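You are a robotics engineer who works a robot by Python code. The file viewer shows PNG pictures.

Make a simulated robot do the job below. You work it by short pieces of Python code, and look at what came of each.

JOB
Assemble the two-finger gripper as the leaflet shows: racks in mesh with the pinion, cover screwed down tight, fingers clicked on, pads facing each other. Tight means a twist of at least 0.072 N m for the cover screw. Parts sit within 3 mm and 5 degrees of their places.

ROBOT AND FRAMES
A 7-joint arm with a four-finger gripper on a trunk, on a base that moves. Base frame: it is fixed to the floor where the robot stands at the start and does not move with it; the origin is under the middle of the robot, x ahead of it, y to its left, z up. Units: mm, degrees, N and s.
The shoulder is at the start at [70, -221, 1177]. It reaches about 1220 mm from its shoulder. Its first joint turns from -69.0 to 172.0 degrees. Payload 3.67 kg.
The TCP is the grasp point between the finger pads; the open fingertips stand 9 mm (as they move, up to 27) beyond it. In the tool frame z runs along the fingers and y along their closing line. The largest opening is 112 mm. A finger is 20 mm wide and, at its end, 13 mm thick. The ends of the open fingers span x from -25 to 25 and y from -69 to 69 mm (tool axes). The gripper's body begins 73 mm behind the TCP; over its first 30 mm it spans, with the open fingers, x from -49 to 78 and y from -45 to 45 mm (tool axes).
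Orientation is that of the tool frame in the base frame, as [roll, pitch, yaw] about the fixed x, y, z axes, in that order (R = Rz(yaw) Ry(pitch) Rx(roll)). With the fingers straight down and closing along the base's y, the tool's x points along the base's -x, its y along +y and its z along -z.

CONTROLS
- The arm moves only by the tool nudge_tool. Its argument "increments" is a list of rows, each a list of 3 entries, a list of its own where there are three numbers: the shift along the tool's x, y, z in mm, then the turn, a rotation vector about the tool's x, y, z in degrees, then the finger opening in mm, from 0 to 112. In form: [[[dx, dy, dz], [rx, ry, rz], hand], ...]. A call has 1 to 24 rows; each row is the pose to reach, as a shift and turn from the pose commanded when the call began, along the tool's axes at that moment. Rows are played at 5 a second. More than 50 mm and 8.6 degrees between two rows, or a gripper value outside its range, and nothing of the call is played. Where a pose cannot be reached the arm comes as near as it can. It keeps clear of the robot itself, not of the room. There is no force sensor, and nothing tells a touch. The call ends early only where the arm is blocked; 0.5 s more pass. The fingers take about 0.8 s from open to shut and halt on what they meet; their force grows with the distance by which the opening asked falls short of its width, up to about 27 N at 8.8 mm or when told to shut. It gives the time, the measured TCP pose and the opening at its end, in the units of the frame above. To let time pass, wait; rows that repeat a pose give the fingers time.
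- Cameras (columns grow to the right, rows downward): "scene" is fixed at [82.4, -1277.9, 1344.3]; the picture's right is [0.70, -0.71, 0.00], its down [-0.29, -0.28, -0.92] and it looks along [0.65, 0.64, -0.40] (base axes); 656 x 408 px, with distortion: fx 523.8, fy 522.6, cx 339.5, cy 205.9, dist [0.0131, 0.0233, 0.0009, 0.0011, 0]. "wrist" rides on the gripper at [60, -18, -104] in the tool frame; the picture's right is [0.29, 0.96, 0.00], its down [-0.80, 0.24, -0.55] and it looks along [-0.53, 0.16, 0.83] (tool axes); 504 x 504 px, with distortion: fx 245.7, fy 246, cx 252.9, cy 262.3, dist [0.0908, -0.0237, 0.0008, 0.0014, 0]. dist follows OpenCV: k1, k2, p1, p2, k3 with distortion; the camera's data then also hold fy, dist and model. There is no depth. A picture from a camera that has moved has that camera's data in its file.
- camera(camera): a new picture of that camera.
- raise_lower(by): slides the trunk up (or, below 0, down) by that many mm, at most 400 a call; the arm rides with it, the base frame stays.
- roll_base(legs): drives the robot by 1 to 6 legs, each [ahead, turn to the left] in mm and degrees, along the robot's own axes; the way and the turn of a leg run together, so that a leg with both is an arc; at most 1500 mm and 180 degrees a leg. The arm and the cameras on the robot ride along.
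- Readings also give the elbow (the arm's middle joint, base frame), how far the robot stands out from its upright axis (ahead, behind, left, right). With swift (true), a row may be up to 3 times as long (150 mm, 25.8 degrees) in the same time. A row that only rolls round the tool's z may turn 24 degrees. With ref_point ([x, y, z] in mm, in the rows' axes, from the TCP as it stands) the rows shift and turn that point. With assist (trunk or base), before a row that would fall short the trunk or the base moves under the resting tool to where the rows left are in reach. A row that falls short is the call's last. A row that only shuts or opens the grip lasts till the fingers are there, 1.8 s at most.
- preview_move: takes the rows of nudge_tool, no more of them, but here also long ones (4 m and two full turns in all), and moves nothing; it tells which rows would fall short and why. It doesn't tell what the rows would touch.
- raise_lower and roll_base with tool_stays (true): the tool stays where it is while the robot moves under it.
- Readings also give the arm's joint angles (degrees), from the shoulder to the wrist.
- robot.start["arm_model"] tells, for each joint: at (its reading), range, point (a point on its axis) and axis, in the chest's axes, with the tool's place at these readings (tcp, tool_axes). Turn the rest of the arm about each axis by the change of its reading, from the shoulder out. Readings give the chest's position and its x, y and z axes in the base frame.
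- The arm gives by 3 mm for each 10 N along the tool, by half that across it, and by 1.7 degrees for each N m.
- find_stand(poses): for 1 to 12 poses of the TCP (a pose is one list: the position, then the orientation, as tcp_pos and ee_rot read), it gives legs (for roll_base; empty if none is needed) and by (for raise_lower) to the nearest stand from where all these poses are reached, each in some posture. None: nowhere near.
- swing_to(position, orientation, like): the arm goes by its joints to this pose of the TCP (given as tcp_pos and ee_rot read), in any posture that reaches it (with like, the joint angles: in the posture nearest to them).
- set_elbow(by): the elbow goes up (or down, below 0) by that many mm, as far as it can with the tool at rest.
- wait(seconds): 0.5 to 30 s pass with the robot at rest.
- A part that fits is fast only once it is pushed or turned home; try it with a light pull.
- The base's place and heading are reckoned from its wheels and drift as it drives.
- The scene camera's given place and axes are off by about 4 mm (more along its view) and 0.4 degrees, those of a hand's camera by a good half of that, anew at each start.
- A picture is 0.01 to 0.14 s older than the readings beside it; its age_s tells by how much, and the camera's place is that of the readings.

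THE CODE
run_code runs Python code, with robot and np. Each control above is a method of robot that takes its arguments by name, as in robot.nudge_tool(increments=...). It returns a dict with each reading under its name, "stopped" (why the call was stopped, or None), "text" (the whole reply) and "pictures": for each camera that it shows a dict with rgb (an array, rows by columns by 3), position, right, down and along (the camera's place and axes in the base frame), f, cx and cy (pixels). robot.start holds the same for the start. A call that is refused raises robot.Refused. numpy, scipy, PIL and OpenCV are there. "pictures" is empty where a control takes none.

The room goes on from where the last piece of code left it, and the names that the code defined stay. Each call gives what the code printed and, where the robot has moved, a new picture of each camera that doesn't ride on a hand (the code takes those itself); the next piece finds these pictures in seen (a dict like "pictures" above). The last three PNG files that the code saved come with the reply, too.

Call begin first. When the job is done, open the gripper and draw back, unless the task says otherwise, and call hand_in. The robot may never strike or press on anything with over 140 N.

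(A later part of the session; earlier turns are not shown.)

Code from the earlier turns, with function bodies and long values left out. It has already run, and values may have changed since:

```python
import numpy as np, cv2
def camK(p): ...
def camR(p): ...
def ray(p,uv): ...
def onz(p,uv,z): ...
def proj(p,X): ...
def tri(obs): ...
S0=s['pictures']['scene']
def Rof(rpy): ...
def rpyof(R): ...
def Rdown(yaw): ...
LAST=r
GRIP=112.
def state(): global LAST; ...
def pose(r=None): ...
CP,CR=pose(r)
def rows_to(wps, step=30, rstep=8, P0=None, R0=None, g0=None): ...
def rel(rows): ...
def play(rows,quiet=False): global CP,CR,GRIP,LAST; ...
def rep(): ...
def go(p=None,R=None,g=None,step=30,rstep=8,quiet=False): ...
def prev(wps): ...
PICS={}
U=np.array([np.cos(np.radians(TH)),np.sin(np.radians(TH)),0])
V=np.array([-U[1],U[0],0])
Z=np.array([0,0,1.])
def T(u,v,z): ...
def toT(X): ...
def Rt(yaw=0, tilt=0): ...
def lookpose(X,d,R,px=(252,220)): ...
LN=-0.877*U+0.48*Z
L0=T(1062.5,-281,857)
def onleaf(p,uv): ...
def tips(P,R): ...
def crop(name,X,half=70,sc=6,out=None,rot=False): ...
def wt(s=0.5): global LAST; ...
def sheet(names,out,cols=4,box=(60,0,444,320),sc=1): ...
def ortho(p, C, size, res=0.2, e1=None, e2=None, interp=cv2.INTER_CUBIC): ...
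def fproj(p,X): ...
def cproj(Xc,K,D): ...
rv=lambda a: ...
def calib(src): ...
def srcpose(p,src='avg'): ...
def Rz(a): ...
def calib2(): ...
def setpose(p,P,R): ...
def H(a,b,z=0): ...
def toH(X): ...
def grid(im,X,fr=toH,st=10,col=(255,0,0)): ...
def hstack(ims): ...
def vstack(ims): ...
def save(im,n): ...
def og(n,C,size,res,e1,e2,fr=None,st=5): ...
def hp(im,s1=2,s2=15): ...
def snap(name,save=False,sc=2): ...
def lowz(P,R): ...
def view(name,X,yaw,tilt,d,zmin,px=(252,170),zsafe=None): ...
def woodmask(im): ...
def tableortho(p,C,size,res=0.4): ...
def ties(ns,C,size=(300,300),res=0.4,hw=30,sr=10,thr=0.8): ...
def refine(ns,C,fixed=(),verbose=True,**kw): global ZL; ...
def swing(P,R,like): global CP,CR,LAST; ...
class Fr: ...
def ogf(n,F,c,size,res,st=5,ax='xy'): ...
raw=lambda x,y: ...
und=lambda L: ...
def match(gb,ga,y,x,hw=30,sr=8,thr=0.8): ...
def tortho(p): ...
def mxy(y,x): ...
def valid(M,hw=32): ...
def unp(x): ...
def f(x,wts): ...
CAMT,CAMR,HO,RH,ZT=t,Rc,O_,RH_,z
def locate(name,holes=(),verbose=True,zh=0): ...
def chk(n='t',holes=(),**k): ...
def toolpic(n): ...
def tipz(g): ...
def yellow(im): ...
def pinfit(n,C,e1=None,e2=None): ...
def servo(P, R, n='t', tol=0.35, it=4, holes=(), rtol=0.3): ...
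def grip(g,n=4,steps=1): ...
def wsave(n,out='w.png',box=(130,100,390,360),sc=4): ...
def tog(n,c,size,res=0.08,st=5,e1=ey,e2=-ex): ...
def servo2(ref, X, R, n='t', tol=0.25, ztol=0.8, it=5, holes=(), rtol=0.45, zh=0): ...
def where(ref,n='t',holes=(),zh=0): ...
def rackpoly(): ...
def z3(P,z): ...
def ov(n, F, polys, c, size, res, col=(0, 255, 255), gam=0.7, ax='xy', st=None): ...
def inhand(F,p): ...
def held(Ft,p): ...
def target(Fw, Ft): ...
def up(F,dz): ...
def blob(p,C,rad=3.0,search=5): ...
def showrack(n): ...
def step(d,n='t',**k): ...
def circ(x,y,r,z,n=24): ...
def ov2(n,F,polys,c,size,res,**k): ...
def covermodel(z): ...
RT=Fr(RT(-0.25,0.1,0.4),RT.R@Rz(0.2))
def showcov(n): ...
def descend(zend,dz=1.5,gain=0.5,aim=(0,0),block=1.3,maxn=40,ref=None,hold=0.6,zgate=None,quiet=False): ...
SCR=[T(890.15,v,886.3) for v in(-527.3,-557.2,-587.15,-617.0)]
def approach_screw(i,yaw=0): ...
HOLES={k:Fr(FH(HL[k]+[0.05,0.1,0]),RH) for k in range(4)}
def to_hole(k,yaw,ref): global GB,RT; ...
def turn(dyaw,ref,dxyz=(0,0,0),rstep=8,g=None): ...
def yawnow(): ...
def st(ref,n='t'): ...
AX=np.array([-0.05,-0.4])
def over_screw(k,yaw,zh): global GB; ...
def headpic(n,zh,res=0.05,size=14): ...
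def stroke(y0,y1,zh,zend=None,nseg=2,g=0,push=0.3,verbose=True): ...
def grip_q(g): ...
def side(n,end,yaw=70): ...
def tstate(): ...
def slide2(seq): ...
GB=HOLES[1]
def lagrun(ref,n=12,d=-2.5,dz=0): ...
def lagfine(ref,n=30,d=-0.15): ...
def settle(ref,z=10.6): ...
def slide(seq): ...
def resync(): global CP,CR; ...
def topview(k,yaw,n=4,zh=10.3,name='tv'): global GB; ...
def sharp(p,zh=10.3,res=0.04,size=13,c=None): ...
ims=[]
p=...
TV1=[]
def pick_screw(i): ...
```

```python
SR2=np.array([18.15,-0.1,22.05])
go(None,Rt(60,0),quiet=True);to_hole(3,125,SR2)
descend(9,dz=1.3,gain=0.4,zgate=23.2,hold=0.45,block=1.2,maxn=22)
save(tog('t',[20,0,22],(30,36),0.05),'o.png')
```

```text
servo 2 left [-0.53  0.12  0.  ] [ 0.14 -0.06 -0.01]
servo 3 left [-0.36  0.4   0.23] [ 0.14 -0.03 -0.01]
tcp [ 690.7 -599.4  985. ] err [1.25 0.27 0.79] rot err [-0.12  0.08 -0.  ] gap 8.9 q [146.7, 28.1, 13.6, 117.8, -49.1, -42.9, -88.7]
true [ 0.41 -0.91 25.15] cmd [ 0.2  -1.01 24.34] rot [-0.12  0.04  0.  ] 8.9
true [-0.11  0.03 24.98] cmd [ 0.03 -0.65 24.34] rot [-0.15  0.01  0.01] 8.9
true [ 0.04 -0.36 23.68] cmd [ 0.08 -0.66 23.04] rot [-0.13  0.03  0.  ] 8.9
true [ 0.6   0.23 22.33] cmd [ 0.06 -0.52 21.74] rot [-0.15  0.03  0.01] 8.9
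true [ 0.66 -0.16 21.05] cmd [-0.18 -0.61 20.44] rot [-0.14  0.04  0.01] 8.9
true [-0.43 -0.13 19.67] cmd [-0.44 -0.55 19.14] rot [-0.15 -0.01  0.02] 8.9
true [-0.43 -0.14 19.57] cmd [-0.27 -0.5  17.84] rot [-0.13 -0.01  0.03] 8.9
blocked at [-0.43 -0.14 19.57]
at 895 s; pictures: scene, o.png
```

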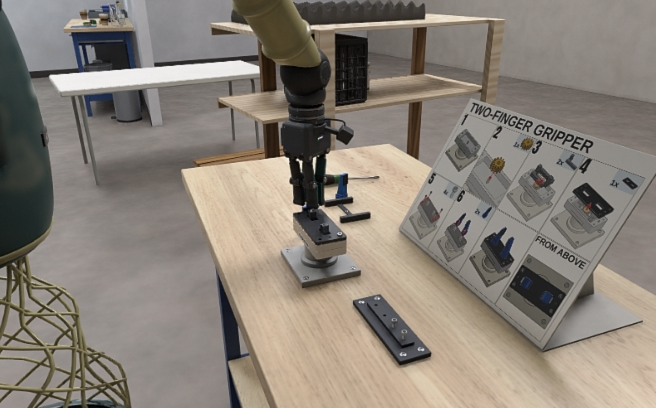

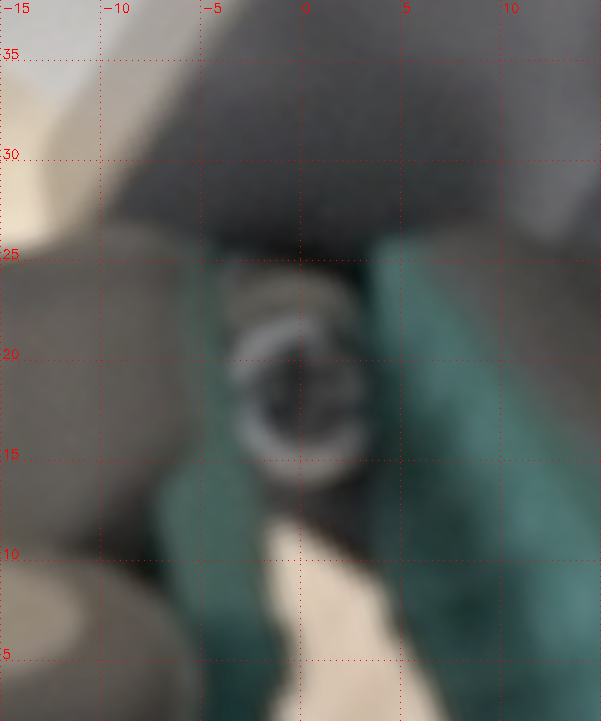

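```python
def insert(zend=14.4,tries=8):
    pat=[(0.15,0),(0.2,0.3),(0.2,-0.3),(-0.2,0.3),(-0.2,-0.3),(0.5,0),(-0.5,0),(0,0.6),(0,-0.6)]
    for k in range(tries):
        p=chk('t',verbose=False);a=GB.inv(p['P']+p['R']@RT.O);c=GB.inv(CP+CR@RT.O)
        if a[2]<zend:return True
        go(CP+Z*(a[2]-c[2]+1.0)+GB.R@np.r_[(np.array(pat[k])-a[:2])*0.8,0],step=1.5,quiet=True)
        descend(9,dz=1.2,gain=0.4,aim=pat[k],block=1.2,maxn=14)
    return False
print(insert(tries=3))
```

```text
true [ 1.28  0.21 20.31] cmd [ 0.31 -0.4  19.36] rot [-0.14  0.04  0.01] 8.9
true [-0.35  0.2  20.  ] cmd [-0.14 -0.49 18.16] rot [-0.14  0.02  0.  ] 8.9
blocked at [-0.35  0.2  20.  ]
true [ 0.93  0.13 20.78] cmd [ 0.15 -0.15 19.79] rot [-0.15  0.04  0.  ] 8.9
true [ 0.02  0.11 19.54] cmd [-0.14 -0.08 18.59] rot [-0.16  0.03  0.01] 8.9
true [ 0.25 -0.43 18.11] cmd [-0.07  0.   17.39] rot [-0.14  0.06  0.01] 8.9
true [ 0.78  0.08 17.65] cmd [-0.09  0.29 16.19] rot [-0.16  0.05  0.01] 8.9
true [-0.1   0.04 16.07] cmd [-0.32  0.38 14.99] rot [-0.15  0.07  0.  ] 8.9
true [-0.34  0.68 14.7 ] cmd [-0.2   0.48 13.79] rot [-0.19  0.02 -0.  ] 8.9
true [-0.32  0.42 14.12] cmd [ 0.01  0.33 12.59] rot [-0.22 -0.   -0.01] 8.9
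blocked at [-0.32  0.42 14.12]
True
at 901 s; pictures: scene
```

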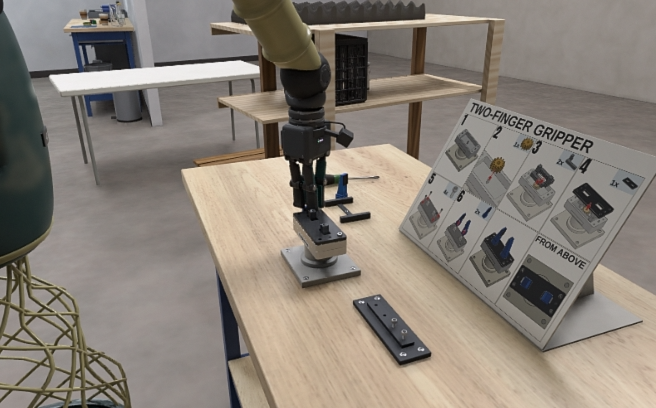

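```python
def first_stroke(ref,y1):
    a,c=st(ref);go(CP+Z*(a[2]-2.0-c[2]),quiet=True);a,c=st(ref);d=y1-(yawnow() if yawnow()>y1 else yawnow()+360)
    for i in range(4): turn(d/4,ref,(0,0,-0.09));a,c=st(ref)
    go(CP+Z*(a[2]+1.5-c[2]),step=1,quiet=True);a2,c=st(ref);go(CP+Z*(a[2]-0.4-c[2]),step=1,quiet=True)
    print('rose under the pull by %.2f'%(a2[2]-a[2]));return a
a=first_stroke(SR2,-35)
```

```text
yaw 125 true [-0.31  0.4  14.11] cmd [ 0.01  0.33 12.59] rot [-0.22  0.   -0.01] gap 8.9 q7 -88.2
yaw 125 true [-0.3   0.41 14.1 ] cmd [ 0.01  0.33 12.11] rot [-0.29 -0.   -0.06] gap 8.9 q7 -88.1
yaw 85 true [ 0.21  0.54 13.74] cmd [ 0.01  0.33 12.02] rot [-0.36  0.09  0.13] gap 8.9 q7 -58.0
yaw 45 true [ 0.66  0.32 13.52] cmd [ 0.01  0.33 11.93] rot [-0.1   0.14 -0.06] gap 8.9 q7 -31.8
yaw 5 true [ 0.8  -0.16 13.45] cmd [ 0.01  0.33 11.84] rot [ 0.03 -0.25  0.1 ] gap 8.9 q7 -7.1
yaw -35 true [ 0.58 -0.77 13.44] cmd [ 0.01  0.33 11.75] rot [-0.42 -0.15  0.1 ] gap 8.9 q7 17.5
yaw -35 true [ 0.55 -0.78 13.44] cmd [ 0.01  0.33 14.94] rot [-0.57 -0.09  0.06] gap 8.9 q7 17.6
rose under the pull by -0.00
at 909 s; pictures: scene
```

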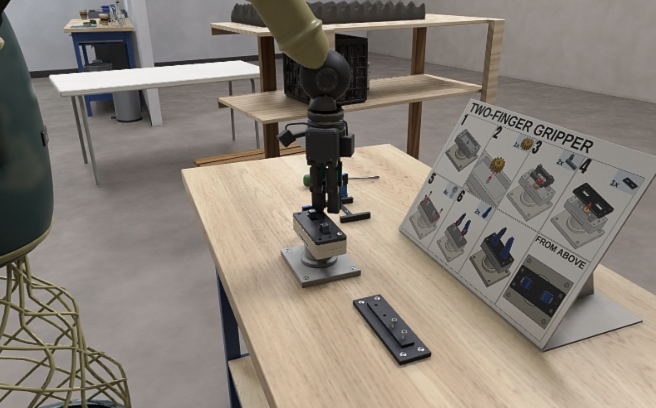

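```python
AXS={1:np.array([-0.05,-0.4]),3:np.array([0.15,-0.15])};AX=AXS[3]
SR=np.array([19.0,-0.1,21.8]);zh=13.3;ims=[]
for k in range(6):
    ims.append(stroke(125,-35,zh));zh-=0.356
save(hstack(ims),'o.png');print(zh)
```

```text
gap 13.0
start [-0.05  0.01 13.56] | z 13.21 lag -0.02 gap 8.6 | z 13.64 lag -0.08 gap 8.6 | end [-0.18 -0.19] q7 17.8
gap 13.0
start [ 0.07 -0.06 12.3 ] | z 12.38 lag -0.15 gap 9.0 | z 12.39 lag -0.12 gap 9.0 | end [ 0.41 -0.64] q7 18.1
gap 13.3
start [ 0.21 -0.48 12.28] | z 12.20 lag -0.03 gap 9.2 | z 12.33 lag -0.09 gap 9.2 | end [ 0.78 -0.89] q7 18.2
gap 13.1
start [ 0.17 -0.39 12.25] | z 12.01 lag -0.16 gap 8.7 | z 11.95 lag -0.21 gap 8.7 | end [ 0.65 -0.8 ] q7 18.6
gap 13.3
start [-0.3   0.29 11.34] | z 11.12 lag 0.35 gap 8.7 | z 11.32 lag -0.03 gap 8.7 | end [ 0.39 -0.61] q7 19.5
gap 13.2
start [-0.16  0.17 11.76] | z 11.40 lag 0.00 gap 9.0 | z 11.63 lag 0.10 gap 9.0 | end [ 0.54 -0.71] q7 19.4
11.164000000000001
at 1012 s; pictures: scene, o.png
```

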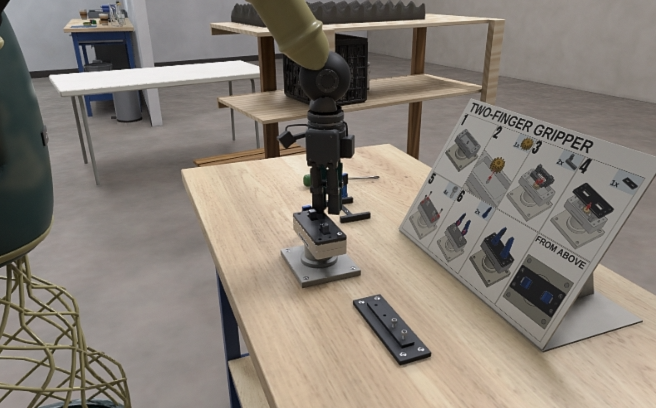

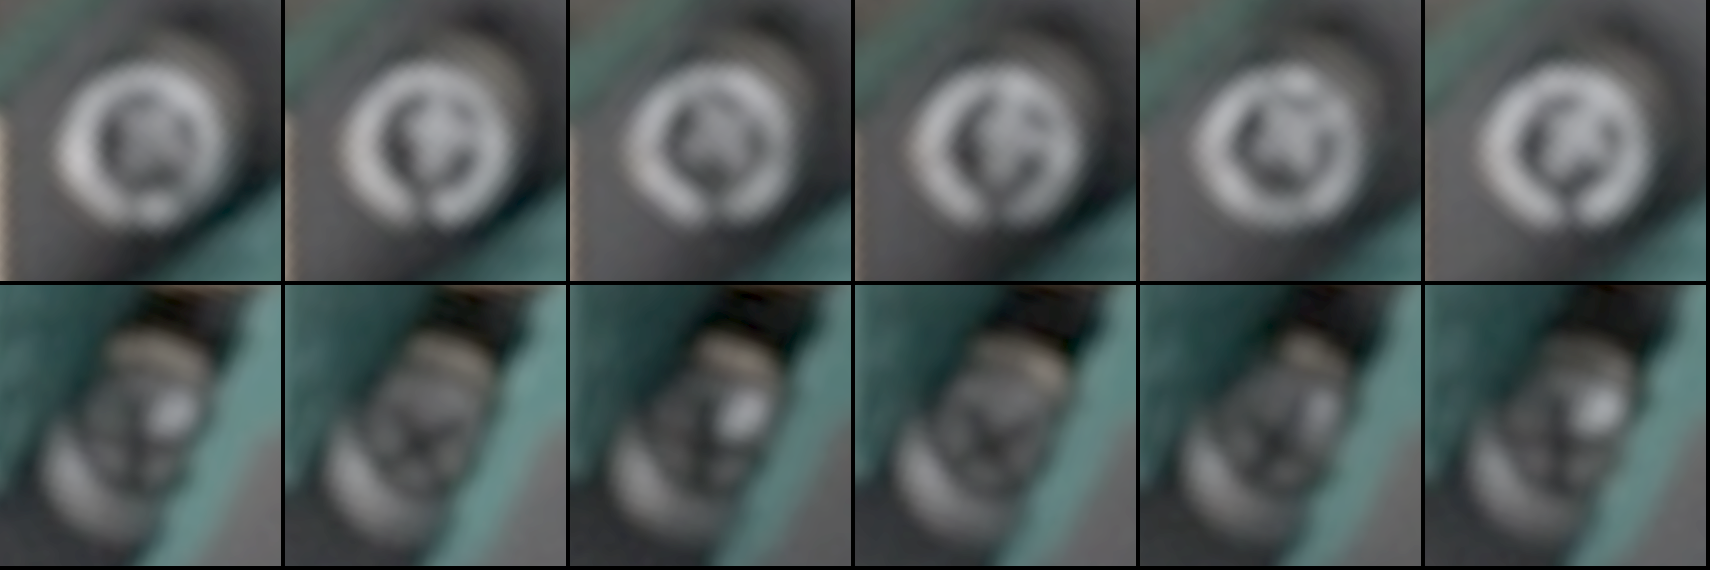

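```python
grip(14,2,2);go(np.r_[CP[:2],1030],step=12,quiet=True);go(None,Rt(0,0),112,quiet=True)
X5=onleaf(PICS['l1'],(503-446/3,503-800/3));print(toT(X5))
R=Rt(-5,33);P=lookpose(X5,146,R,(252,200));print((tips(P,R)-L0)@LN,toT(P),lowz(P,R))
go(P+LN*60,R,quiet=True);go(P,step=15);wt();p=snap('l4')
acc=np.mean([robot.camera(camera='wrist')['pictures']['wrist']['rgb'] for i in range(8)],0);p['rgb']=acc.astype(np.uint8)
LE=np.cross(LN,V);LE*=-np.sign(LE[2])
im,_=ortho(p,X5+LE*25+V*20,(120,120),0.12,-V,LE);im2,_=ortho(p,X5+LE*3,(30,30),0.03,-V,LE)
save(hstack([im,cv2.normalize(im2,None,0,255,cv2.NORM_MINMAX)]),'o.png');go(CP+LN*70,step=15,quiet=True)
```

```text
gap 14.5
[1128.15 -376.92  976.95]
[ 4.46 -6.09 28.03 17.48] [1122.66 -374.32 1011.74] 989.732548996378
tcp [ 887.4 -783.1 1012.9] err [0.24 0.13 1.16] rot err [ 0.2   0.01 -0.09] gap 111.6 q [138.2, 11.2, -4.5, 95.9, -6.8, -8.8, -1.1]
at 1021 s; pictures: scene
```

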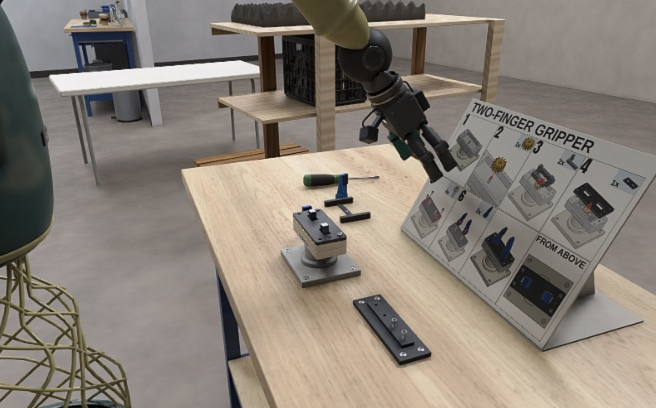

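```python
S1=robot.camera(camera='scene')['pictures']['scene']
for nm,(x,y) in dict(topleft=(478,106),botleft=(410,222),botright=(545,335),topright=(640,165),foot=(630,320)).items():
    a=cv2.cvtColor(S0['rgb'],cv2.COLOR_RGB2GRAY).astype(np.float32)[y-14:y+14,x-14:x+14];b=cv2.cvtColor(S1['rgb'],cv2.COLOR_RGB2GRAY).astype(np.float32)[y-14:y+14,x-14:x+14]
    print(nm,np.round(cv2.phaseCorrelate(a,b,cv2.createHanningWindow((28,28),cv2.CV_32F))[0],2))
p=PICS['l4'];im,_=ortho(p,X5+LE*25+V*20,(120,120),0.2,-V,LE);im2,_=ortho(p,X5+LE*3,(36,36),0.06,-V,LE)
save(hstack([im,cv2.normalize(im2,None,0,255,cv2.NORM_MINMAX)]),'leaf5.png')
```

```text
topleft [1.38 0.11]
botleft [ 1.27 -0.58]
botright [ 0.   -0.37]
topright [-0.42 -0.27]
foot [0.45 0.28]
at 1021 s; pictures: leaf5.png
```

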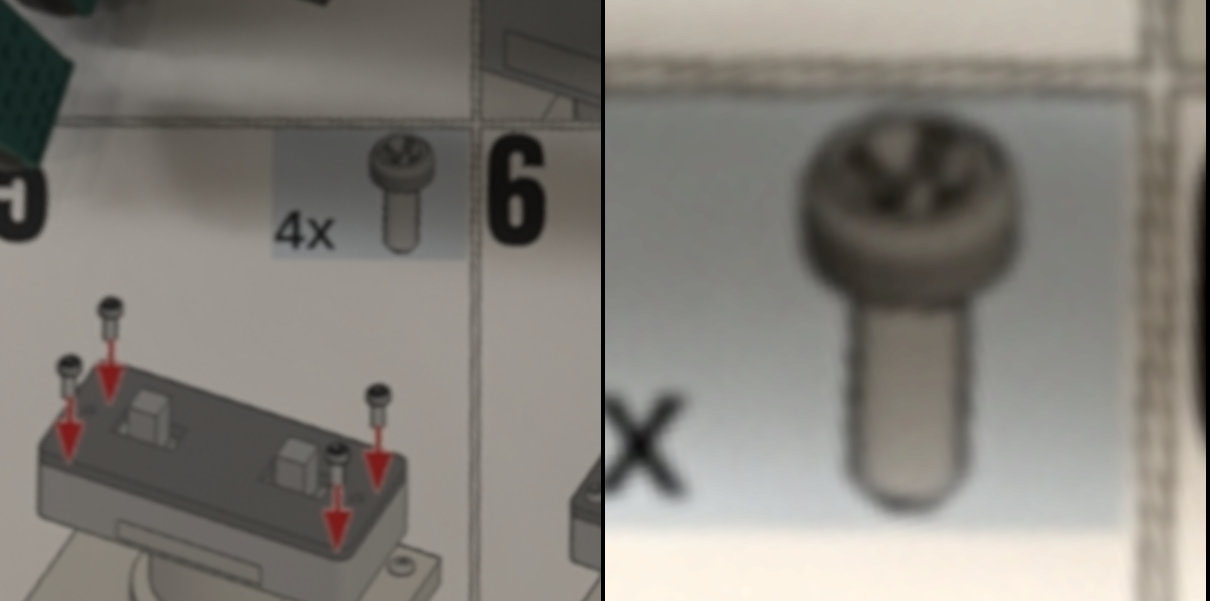

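```python
go(T(900,-340,1040),Rt(0,0),20,quiet=True)
print(LAST['joint angles'])
def ringcentre(p,zh):
    q=dict(p);q['rgb']=p['f32'];im,X=ortho(q,GB(AX[0],AX[1],zh),(15,15),0.1,-V,-U);g=im.mean(2)
    yy,xx=np.mgrid[-50:51,-50:51]*0.1;r=np.hypot(xx,yy);k=np.exp(-((r-3.4)/0.6)**2)-0.6*np.exp(-((r-5.0)/0.5)**2)*(r<5.05);k-=k.mean()
    c=cv2.matchTemplate(g.astype(np.float32),k.astype(np.float32),cv2.TM_CCORR);j,i=np.unravel_index(c.argmax(),c.shape);return X[j+50,i+50]
def harm(p,zh):
    c=ringcentre(p,zh);q=dict(p);q['rgb']=p['f32'];im,X=ortho(q,c,(8,8),0.05,-V,-U);g=im.mean(2);d=toT(X-c);r=np.hypot(d[...,0],d[...,1]);th=np.arctan2(d[...,1],d[...,0])
    m=(r>0.9)&(r<2.3);g=g-g[m].mean();h={n:(g*np.exp(1j*n*th))[m].mean() for n in (3,4,5,6)}
    return c,h
def angle(k,zh,yaws=(30,),show=None,n=5):
    global AX
    AX=AXS[k];out=[]
    for yaw in yaws:
        p=topview(k,yaw,n,zh);c,h=harm(p,zh);out.append(h[4])
        print('  hole',k,'yaw',yaw,'c',GB.inv(c)[:2],'4th %.1f (%.1f)'%(np.degrees(np.angle(h[4]))/4,abs(h[4])),'others',[round(abs(h[n]),1) for n in(3,5,6)])
        if show is not None:show.append(sharp(p,zh,c=c))
    return np.degrees(np.angle(np.sum(out)))/4
sh=[];print(angle(3,11.2,(-30,0,30,60,90,120),sh));s2=[];print(angle(1,10.3,(60,30,0,-30,-60,-90),s2))
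save(vstack([hstack(sh),hstack(s2)])[::1,::1],'tv.png')
```

```text
[151.3, 9.1, -6.2, 111.4, -7.9, -39.4, -4.0]
  hole 3 yaw -30 c [0.25 0.15] 4th -7.3 (1.5) others [np.float64(1.1), np.float64(0.1), np.float64(0.1)]
  hole 3 yaw 0 c [0.15 0.25] 4th -4.1 (1.6) others [np.float64(1.3), np.float64(0.7), np.float64(0.4)]
  hole 3 yaw 30 c [0.15 0.25] 4th -1.9 (2.8) others [np.float64(2.3), np.float64(1.5), np.float64(0.3)]
  hole 3 yaw 60 c [-0.05  0.15] 4th -2.5 (3.4) others [np.float64(1.9), np.float64(1.6), np.float64(0.9)]
  hole 3 yaw 90 c [0.05 0.05] 4th -1.9 (3.1) others [np.float64(1.2), np.float64(1.0), np.float64(0.5)]
  hole 3 yaw 120 c [ 0.05 -0.05] 4th 2.8 (2.6) others [np.float64(1.9), np.float64(1.0), np.float64(0.4)]
-1.9882309118261827
  hole 1 yaw 60 c [ 0.05 -0.4 ] 4th -33.0 (2.0) others [np.float64(1.0), np.float64(1.5), np.float64(1.1)]
  hole 1 yaw 30 c [ 0.05 -0.3 ] 4th -30.2 (1.5) others [np.float64(1.5), np.float64(0.5), np.float64(0.9)]
  hole 1 yaw 0 c [ 0.05 -0.4 ] 4th -23.1 (2.7) others [np.float64(2.1), np.float64(1.2), np.float64(1.2)]
  hole 1 yaw -30 c [ 0.05 -0.3 ] 4th -34.1 (1.3) others [np.float64(0.8), np.float64(0.6), np.float64(0.4)]
  hole 1 yaw -60 c [ 0.25 -0.4 ] 4th -26.4 (1.7) others [np.float64(2.3), np.float64(1.5), np.float64(1.2)]
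  hole 1 yaw -90 c [ 0.25 -0.5 ] 4th -16.5 (1.6) others [np.float64(1.9), np.float64(1.0), np.float64(0.9)]
-26.80901340881922
at 1052 s; pictures: scene, tv.png
```

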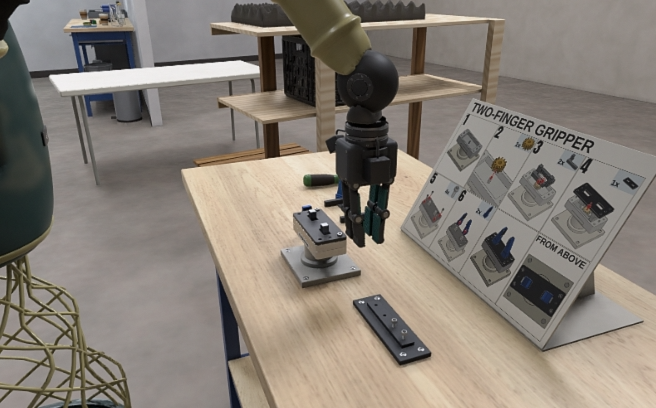

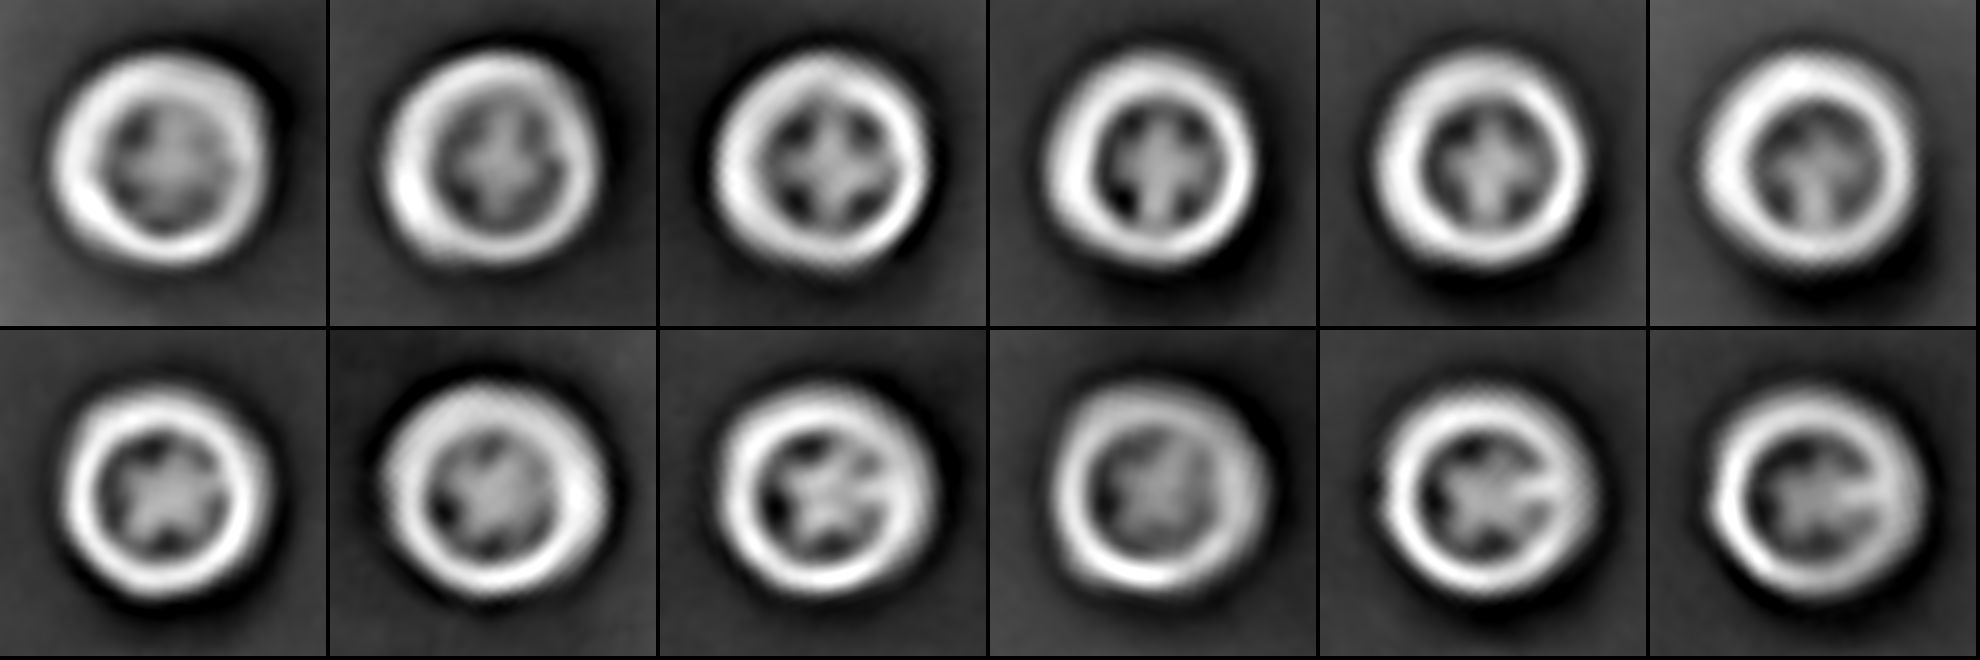

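```python
def angle(k,zh,yaws=(30,60),show=None,n=4,verbose=False):
    global AX
    AX=AXS[k];out=[]
    for yaw in yaws:
        p=topview(k,yaw,n,zh);c,h=harm(p,zh);out.append(h[4])
        if verbose:print('  hole',k,'yaw',yaw,'c',GB.inv(c)[:2],'4th %.1f (%.1f)'%(np.degrees(np.angle(h[4]))/4,abs(h[4])))
        if show is not None:show.append(sharp(p,zh,c=c))
    return np.degrees(np.angle(np.sum(out)))/4
def grip(g,n=4,steps=1):
    g0=GRIP
    play([(CP,CR,g0+(g-g0)*(i+1)/steps) for i in range(steps)]+[(CP,CR,g)]*n,True);return LAST['finger_gap']
def small_stroke(k,y0,y1,zh,g,rstep=6):
    global GB,AX
    GB=HOLES[k];AX=AXS[k];R=Rt(y0,0)
    go(GB(AX[0],AX[1],zh+17)-R@SR,R,13.5,quiet=True);go(CP-Z*16.7,step=5,quiet=True)
    for i in range(4):
        p=chk('t',verbose=False);e=GB(AX[0],AX[1],zh)-(p['P']+p['R']@SR)
        if np.linalg.norm(e[:2])<0.6 and abs(e[2])<0.5 or i==3:break
        go(CP+e*0.6,quiet=True)
    grip_q(g);turn(y1-y0,SR,(0,0,-0.15),rstep=rstep);grip(13.5,2,2);go(CP+Z*17,step=8,quiet=True)
def dang(a,b,lo=-75): return (b-a-lo)%90+lo
ang3=angle(3,11.2);tot=1120;print(ang3);zh=11.1
for i in range(6):
    small_stroke(3,90,30,max(zh,10.6),6.0);a=angle(3,zh);d=dang(ang3,a);tot-=d;zh+=d*0.8/360;ang3=a;print('turned %.1f total %.0f'%(d,tot))
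    if d>-35:break
```

```text
-2.164656647572927
turned -56.7 total 1177
turned -59.7 total 1236
turned -58.1 total 1294
turned -60.6 total 1355
turned -57.3 total 1412
turned -62.6 total 1475
at 1140 s; pictures: scene
```

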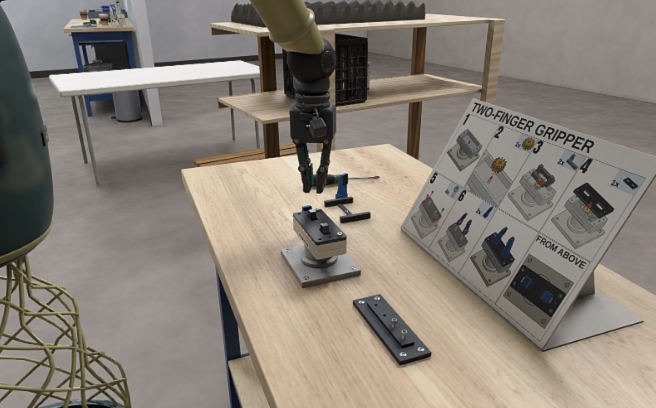

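```python
for i in range(7):
    small_stroke(3,90,30,10.6,6.0);a=angle(3,10.3);d=dang(ang3,a);tot-=d;ang3=a;print('turned %.1f total %.0f'%(d,tot),round(a,1))
    if d>-8:break
```

```text
turned -50.0 total 1525 42.9
turned -26.7 total 1552 16.2
turned -8.4 total 1560 7.9
turned -4.8 total 1565 3.1
at 1195 s; pictures: scene
```

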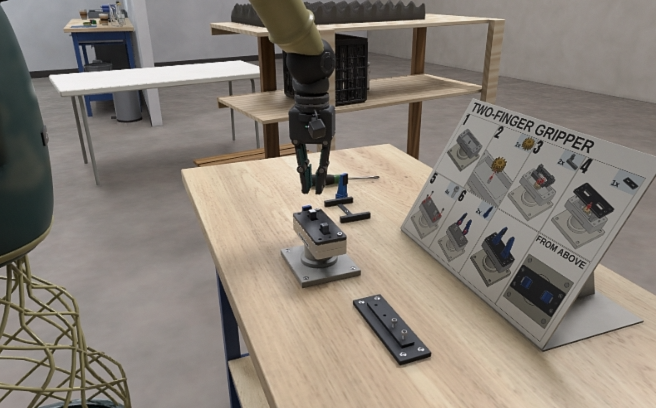

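```python
for g in (6,3,3,3,3,0,0,0,0):
    small_stroke(3,90,30,10.6,g);a=angle(3,10.3);d=dang(ang3,a);tot-=d;ang3=a;print('grip',g,'turned %.1f total %.0f'%(d,tot),round(a,1))
```

```text
grip 6 turned -0.1 total 1565 3.0
grip 3 turned -5.3 total 1570 -2.3
grip 3 turned -0.7 total 1571 -3.0
grip 3 turned 0.2 total 1571 -2.8
grip 3 turned -2.8 total 1573 -5.6
grip 0 turned 1.0 total 1572 -4.5
grip 0 turned -4.3 total 1577 -8.9
grip 0 turned -0.0 total 1577 -8.9
grip 0 turned -12.8 total 1590 -21.7
at 1337 s; pictures: scene
```

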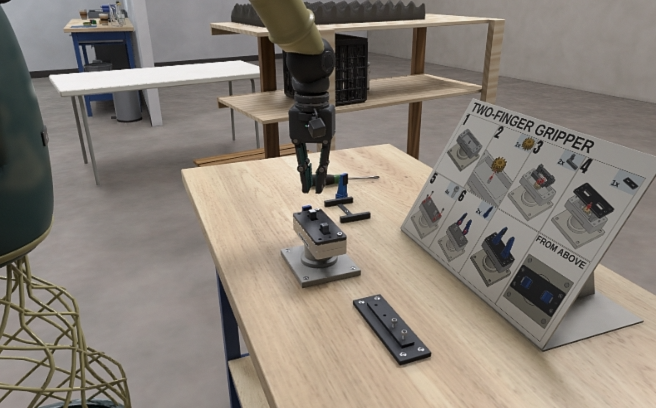

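```python
go(np.r_[CP[:2],1015],Rt(0,0),17,quiet=True);resync()
ref=pick_screw(2)
```

```text
resync [1.68 1.57 1.4 ] [-0.31 -0.06 -0.01]
servo 2 left [0.4  0.28 0.73] [-0.07 -0.05 -0.04]
servo 3 left [ 0.28 -0.05  0.44] [-0.09 -0.07 -0.06]
screw in tool [18.22 -0.04 21.36]
screw in tool [18.53  0.15 21.75]
gap 8.6
at 1356 s; pictures: scene, o.png
```

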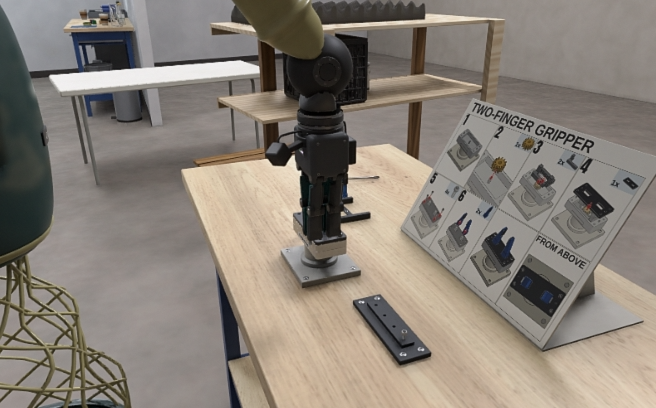

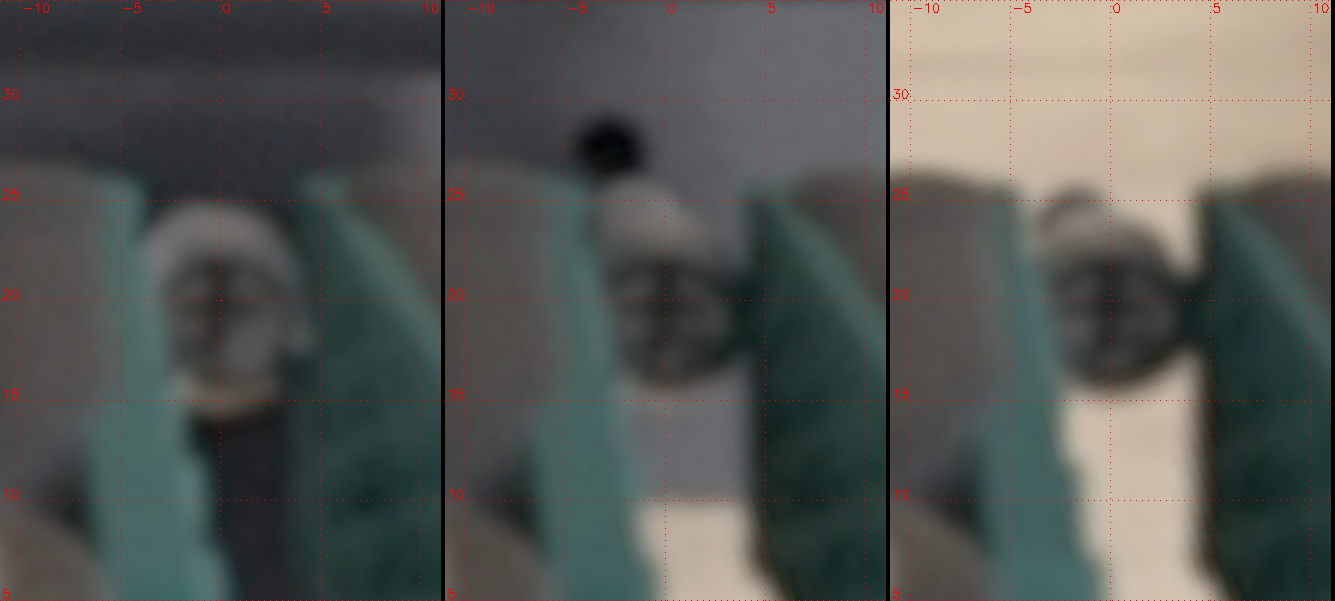

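```python
def put_screw(k,yaw,ref):
    to_hole(k,yaw,ref)
    p=chk('t',verbose=False);a=GB.inv(p['P']+p['R']@ref);c=GB.inv(CP+CR@ref);offs=[a[2]-c[2]]
    pat=[(0.1,0),(0.35,0),(0.1,0.4),(-0.25,0),(0.1,-0.4),(0.6,0.3),(-0.5,0.4),(-0.5,-0.4),(0.6,-0.4)];j=0;w_=0
    for i in range(60):
        e=np.array(pat[j])-a[:2];d=-1.2
        if 19.3<a[2]<21.3 or 24.8<a[2]<26.5:
            if np.abs(e).max()>0.4 and w_<3:d=0;w_+=1
            else:w_=0
        go(CP+GB.R@np.r_[0.4*e,d],step=1.5,quiet=True)
        p=chk('t',verbose=False);a=GB.inv(p['P']+p['R']@ref);c=GB.inv(CP+CR@ref);off=a[2]-c[2]
        print(a,round(off,1),end=' | ')
        if off>np.median(offs)+1.3:
            if a[2]<14.6:print('at the thread');return True
            j+=1;print('rim')
            if j==len(pat):return False
            go(CP+Z*(off-np.median(offs)+1.0),step=1.5,quiet=True)
            p=chk('t',verbose=False);a=GB.inv(p['P']+p['R']@ref)
        elif a[2]>15:offs.append(off)
    return False
SR3=np.array([18.65,-0.1,21.75]);go(None,Rt(-55,0),quiet=True)
ok=put_screw(0,-55,SR3);print(ok)
save(tog('t',[20,0,21.75],(30,36),0.05),'o.png')
```

```text
servo 2 left [ 0.48  0.01 -0.1 ] [-0.05  0.21  0.24]
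servo 3 left [-0.09 -0.16 -0.47] [0.03 0.18 0.2 ]
tcp [ 621.1 -721.8  985.1] err [0.15 0.1  0.39] rot err [-0.04  0.02 -0.01] gap 8.6 q [148.4, 8.6, -17.7, 115.6, 4.2, -31.7, 31.8]
[ 0.35 -0.2  25.51] 0.3 | [-0.18 -0.31 24.01] 0.0 | [-0.84  0.   22.83] 0.0 | [ 0.86  0.11 21.43] -0.2 | [-0.11  0.03 20.09] -0.3 | [ 0.59  0.79 18.58] -0.6 | [ 0.54  0.77 18.48] 0.5 | [ 0.56  0.73 18.46] 1.7 | rim
[ 0.1  -0.3  17.91] -0.3 | [ 0.31 -0.09 17.67] 0.6 | [ 0.48 -0.45 16.08] 0.2 | [-0.05 -0.58 14.  ] -0.6 | [-0.05 -0.53 13.99] 0.5 | [-0.05 -0.51 13.98] 1.7 | at the thread
True
at 1371 s; pictures: scene, o.png
```

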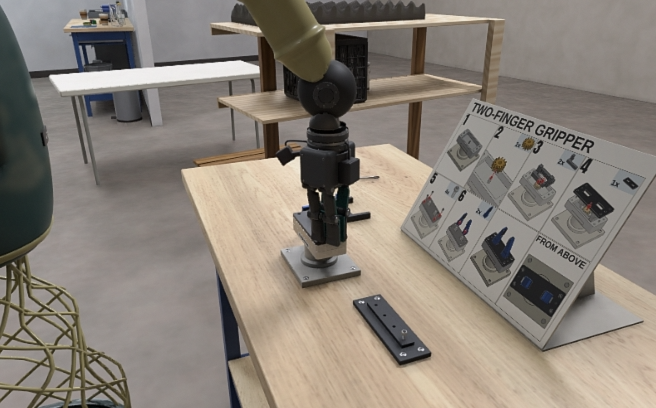

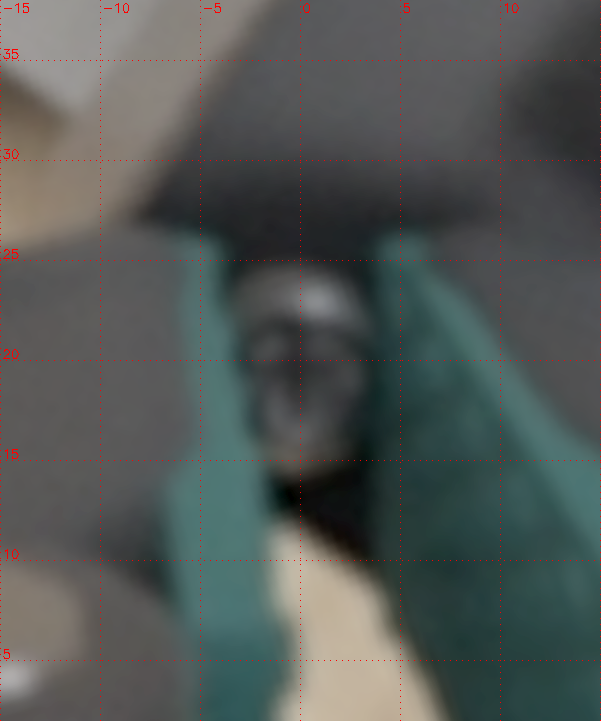

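```python
def first_stroke(ref,d):
    a,c=st(ref);go(CP+Z*(a[2]-1.6-c[2]),quiet=True);a0,c=st(ref)
    for i in range(4): turn(d/4,ref,(0,0,-0.09));a,c=st(ref)
    go(CP+Z*(a[2]+1.5-c[2]),step=1,quiet=True);a2,c=st(ref);go(CP+Z*(a[2]-0.2-c[2]),step=1,quiet=True)
    print('rose under the pull by %.2f'%(a2[2]-a[2]));return (a[:2]+a0[:2])/2,a[2]
prev([(CP+CR@SR3-Rz(d)@CR@SR3,Rz(d)@CR) for d in(-40,-80,-120,-155)])
AXS[0],zh=first_stroke(SR3,-155);print(AXS[0],zh)
```

```text
every row is in reach
yaw -55 true [-0.05 -0.56 13.97] cmd [ 0.45  1.36 12.25] rot [-0.13  0.05  0.07] gap 8.6 q7 31.7
yaw -55 true [-0.04 -0.54 13.94] cmd [ 0.45  1.36 12.37] rot [-0.15  0.09  0.11] gap 8.6 q7 31.7
yaw -94 true [-0.24 -0.45 13.58] cmd [ 0.45  1.36 12.28] rot [-0.01 -0.25  0.04] gap 8.6 q7 55.1
yaw -133 true [-0.15 -0.28 13.37] cmd [ 0.45  1.36 12.19] rot [ 0.2  -0.29  0.23] gap 8.6 q7 80.7
yaw -171 true [ 0.05 -0.23 13.26] cmd [ 0.45  1.36 12.1 ] rot [-0.01  0.09  0.02] gap 8.6 q7 109.7
yaw 150 true [ 0.05 -0.3  13.31] cmd [ 0.45  1.36 12.01] rot [-0.3  -0.06  0.32] gap 8.6 q7 145.8
yaw 150 true [ 0.12 -0.35 13.26] cmd [ 0.45  1.36 14.81] rot [-0.25 -0.03  0.04] gap 8.6 q7 146.0
rose under the pull by -0.05
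[ 0.   -0.42] 13.306140720748658
at 1378 s; pictures: scene
```

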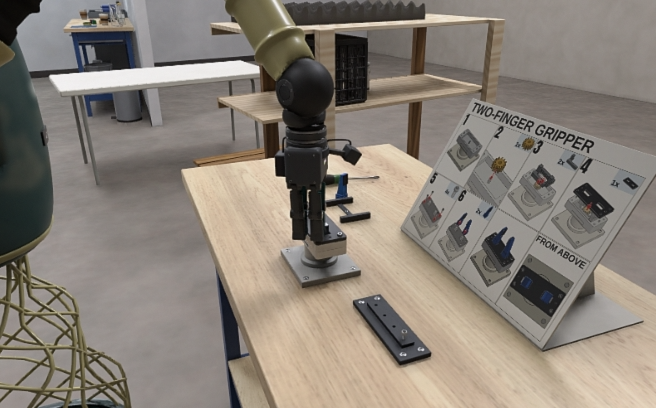

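```python
def run_in(k,y0,y1,zh,n):
    global GB,AX
    GB=HOLES[k];AX=AXS[k];offs=[];ims=[]
    for s_ in range(n):
        zg=max(zh,10.6);zn=max(zh-0.8*(y0-y1)/360,10.3)
        if GRIP<13:grip(13.5,2,2)
        d=(y0-yawnow())%360
        if d>300:d-=360
        X=CP+CR@SR;bias=np.mean(offs[-6:],0) if offs else np.zeros(3)
        dx=GB(AX[0],AX[1],zg+0.2)-bias-X
        if not offs:dx[:2]=0
        turn(d,SR,dx)
        for i in range(4):
            p=chk('t',verbose=False);Xt=p['P']+p['R']@SR;offs.append(Xt-CP-CR@SR);e=GB(AX[0],AX[1],zg)-Xt
            if np.linalg.norm(e[:2])<0.8 and abs(e[2])<0.5 or i==3:break
            go(CP+e*0.6,quiet=True)
        ims.append(headpic('t',zh,0.07));grip_q(0);bias=np.mean(offs[-6:],0)
        dx=GB(AX[0],AX[1],max(zn,10.55)-0.1)-bias-(CP+CR@SR)
        turn(y1-y0,SR,dx);p=chk('t',verbose=False);a=GB.inv(p['P']+p['R']@SR);zh=zn
        print('stroke',s_,'end',a,'bias',toT(bias),'gap',p['gap'],'q7',LAST['joint angles'][6])
    grip(13.5,2,2);save(hstack(ims),'o.png');return zh
run_in(0,-55,-210,13.25,10)
```

```text
stroke 0 end [-0.27 -0.15 12.81] bias [ 0.09 -0.19 -0.37] gap 8.8 q7 145.3
stroke 1 end [ 0.38 -0.5  12.74] bias [-0.18 -0.56 -0.74] gap 8.6 q7 145.3
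stroke 2 end [-0.43 -0.08 12.6 ] bias [-0.22 -0.8  -0.61] gap 8.8 q7 146.3
stroke 3 end [-0.25 -0.13 12.2 ] bias [-0.29 -1.07 -0.67] gap 8.9 q7 145.8
stroke 4 end [ 0.32 -0.37 11.52] bias [-0.38 -1.18 -0.7 ] gap 8.8 q7 145.8
stroke 5 end [-0.07 -0.27 11.1 ] bias [ 0.01 -0.97 -0.7 ] gap 9.0 q7 145.3
stroke 6 end [ 0.01 -0.24 10.88] bias [ 0.11 -1.06 -0.87] gap 8.9 q7 145.5
stroke 7 end [ 0.36 -0.52 10.65] bias [ 0.22 -0.97 -1.01] gap 9.0 q7 145.3
stroke 8 end [ 0.02 -0.27 10.69] bias [-0.25 -0.83 -0.8 ] gap 8.7 q7 146.2
stroke 9 end [-0.26 -0.05 10.65] bias [-0.29 -1.13 -0.57] gap 8.8 q7 146.4
at 1541 s; pictures: scene
```

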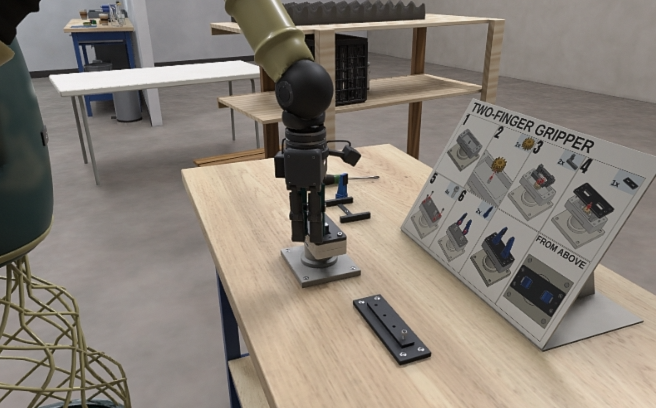

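```python
go(CP+Z*17,step=8,quiet=True);turn(140,SR)
a0=angle(0,10.3,(-60,-30,0),verbose=True)
for i in range(2):
    small_stroke(0,-70,-130,10.6,0);a=angle(0,10.3,(-60,-30,0));print('turned',dang(a0,a),a);d=dang(a0,a);a0=a
    if d>-15:break
ang0=a0
go(np.r_[CP[:2],1015],Rt(0,0),17,quiet=True);resync()
ref=pick_screw(3)
```

```text
hole 0 yaw -60 c [ 0.   -0.42] 4th -14.9 (3.2)
  hole 0 yaw -30 c [-0.1  -0.42] 4th -18.3 (2.6)
  hole 0 yaw 0 c [-0.2  -0.42] 4th -20.1 (3.8)
turned -14.487262112804835 -32.36957799611574
resync [ 0.73 -1.27 -1.94] [ 0.11 -0.05 -0.15]
servo 0 left [ 0.17 -0.43 -0.49] [-0.16  0.01  0.1 ]
servo 4 left [ 0.32 -0.79  0.16] [-0.15 -0.    0.08]
screw in tool [18.18 -0.79 21.64]
screw in tool [18.52 -0.17 22.41]
gap 8.9
at 1595 s; pictures: scene, o.png
```

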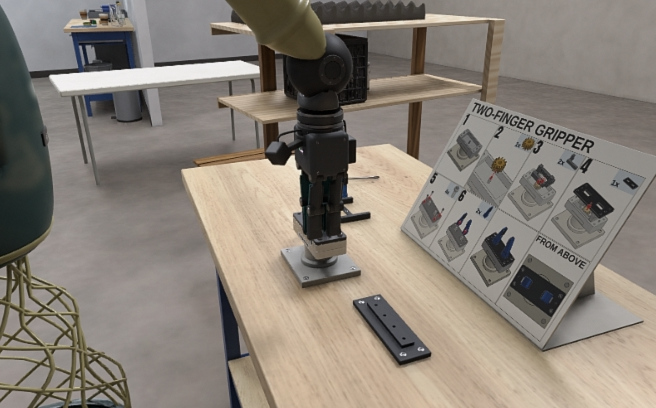

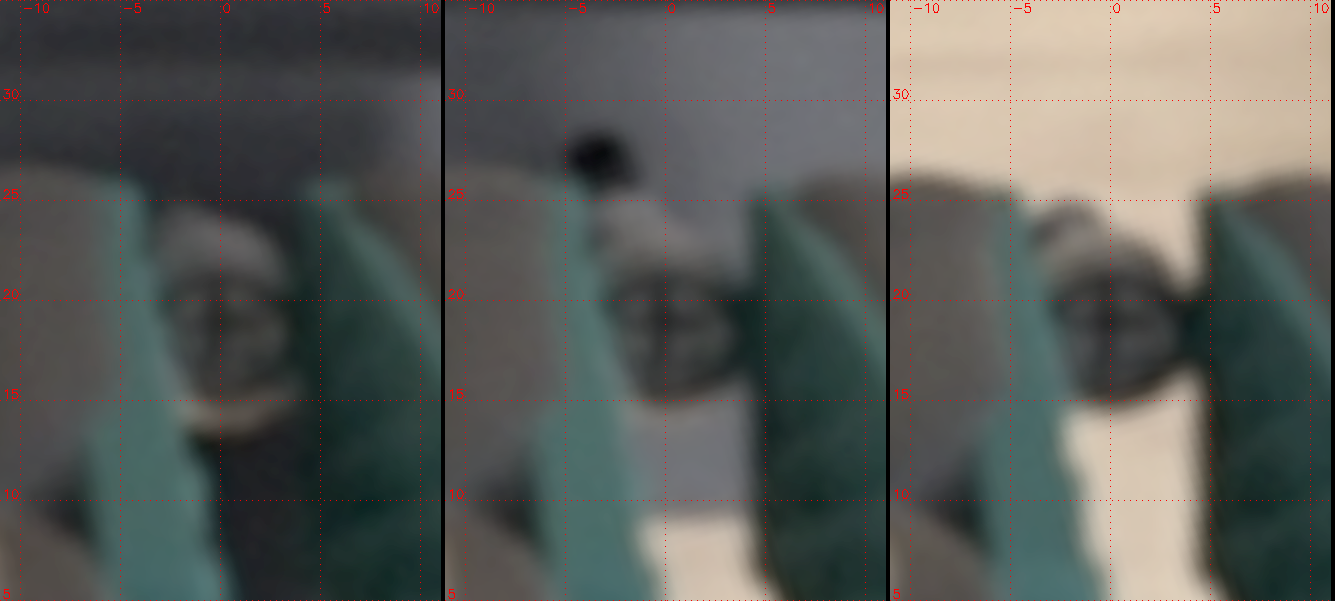

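```python
SR4=np.array([18.0,-0.3,22.4]);go(T(840,-330,1020),Rt(90,0),quiet=True)
prev([(T(830,-300,1015),Rt(150,0)),(T(826,-302,1015),Rt(190,0)),(T(826,-302,972),Rt(190,0))])
go(T(830,-300,1015),Rt(150,0))
ok=put_screw(2,190,SR4);print(ok)
if ok: AXS[2],zh=first_stroke(SR4,-135);print(AXS[2],zh)
```

```text
every row is in reach
tcp [ 646.4 -600.4 1015.5] err [-0.4   0.06  0.5 ] rot err [-0.04  0.22  0.3 ] gap 8.9 q [147.9, 44.6, 23.6, 122.5, -63.5, -57.9, -103.7]
servo 2 left [-0.27  0.   -0.09] [-0.02 -0.18 -0.04]
servo 1 left [-0.32 -0.11  0.51] [-0.01 -0.18 -0.06]
tcp [ 643.8 -598.3  985. ] err [-0.65  0.48  0.76] rot err [0.12 0.31 0.02] gap 8.9 q [142.6, 48.1, 27.4, 123.2, -69.6, -59.3, -139.6]
[-0.27  0.73 25.67] 1.5 | [-0.09  0.49 25.25] 1.1 | [ 0.28 -0.13 24.78] 0.6 | [ 0.44 -0.64 23.31] 0.3 | [-0.4  -0.05 22.59] 0.8 | [ 0.06  0.42 21.03] 0.4 | [-0.06  0.37 21.16] 0.6 | [ 0.03 -0.42 19.55] 0.2 | [ 0.05 -0.29 19.74] 0.3 | [ 0.96  0.4  18.1 ] -0.1 | [ 0.06  0.26 17.74] 0.7 | [ 0.1  -0.21 16.38] 0.6 | [-0.22 -0.4  14.97] 0.4 | [ 0.01 -0.02 14.65] 1.3 | [-0.26  0.09 13.19] 1.0 | [-0.32  0.06 13.2 ] 2.2 | at the thread
True
yaw -170 true [-0.3   0.05 13.19] cmd [ 2.   -0.11 10.99] rot [-0.02  0.49  0.09] gap 8.9 q7 -138.9
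yaw -170 true [-0.3   0.08 13.15] cmd [ 2.   -0.11 11.59] rot [-0.05  0.44  0.05] gap 8.9 q7 -138.8
yaw 156 true [-0.06  0.08 13.18] cmd [ 2.   -0.11 11.5 ] rot [-0.06  0.35 -0.07] gap 8.9 q7 -105.5
yaw 122 true [ 0.15  0.1  13.03] cmd [ 2.   -0.11 11.41] rot [-0.18  0.08  0.05] gap 8.9 q7 -74.1
yaw 89 true [ 0.19 -0.01 12.73] cmd [ 2.   -0.11 11.32] rot [0.07 0.12 0.04] gap 8.9 q7 -45.1
yaw 55 true [ 0.26 -0.16 12.53] cmd [ 2.   -0.11 11.23] rot [-0.19 -0.02  0.03] gap 8.9 q7 -18.4
yaw 55 true [ 0.31 -0.15 12.59] cmd [ 2.   -0.11 14.03] rot [ 0.01 -0.08  0.01] gap 8.9 q7 -18.5
rose under the pull by 0.06
[-0.02 -0.04] 12.5286447765302
at 1620 s; pictures: scene
```

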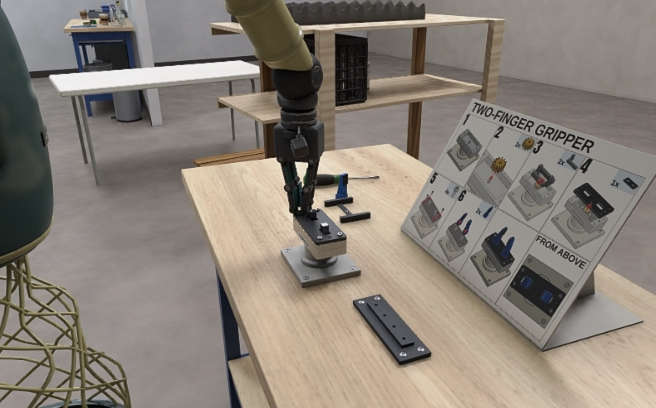

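```python
run_in(2,200,55,13.1,11)
go(CP+Z*17,step=8,quiet=True)
a0=angle(2,10.3,(60,30,0),verbose=True)
for i in range(3):
    small_stroke(2,130,70,10.6,0);a=angle(2,10.3,(60,30,0));print('turned',dang(a0,a),a);d=dang(a0,a);a0=a
    if d>-15:break
ang2=a0
```

```text
stroke 0 end [ 0.04 -0.11 12.33] bias [-1.12  0.58  0.77] gap 8.8 q7 -17.7
stroke 1 end [ 0.2   0.11 12.39] bias [-1.32  0.33  0.81] gap 9.0 q7 -17.1
stroke 2 end [ 0.27  0.17 12.06] bias [-1.43  0.4   0.75] gap 8.8 q7 -16.3
stroke 3 end [ 0.03 -0.09 11.79] bias [-1.39  0.51  0.71] gap 9.0 q7 -15.7
stroke 4 end [ 0.1  -0.07 11.59] bias [-1.34  0.55  0.68] gap 8.7 q7 -15.0
stroke 5 end [-0.23 -0.57 11.43] bias [-1.58  0.35  0.98] gap 8.8 q7 -14.7
stroke 6 end [ 0.45  0.54 10.85] bias [-1.23  0.28  0.92] gap 8.5 q7 -13.7
stroke 7 end [ 0.04 -0.08 10.5 ] bias [-1.56  0.4   0.9 ] gap 8.9 q7 -13.1
stroke 8 end [ 0.3   0.15 10.5 ] bias [-1.43  0.44  1.12] gap 8.9 q7 -13.0
stroke 9 end [ 0.44  0.36 10.48] bias [-1.95  0.26  1.29] gap 8.8 q7 -12.9
stroke 10 end [ 0.31  0.23 10.62] bias [-1.95  0.15  1.69] gap 8.8 q7 -12.1
  hole 2 yaw 60 c [-0.32  0.06] 4th -38.5 (3.2)
  hole 2 yaw 30 c [-0.22  0.16] 4th -38.2 (3.3)
  hole 2 yaw 0 c [-0.22  0.26] 4th -35.6 (2.2)
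turned 1.5063958393356387 -36.13803960307073
at 1828 s; pictures: scene
```

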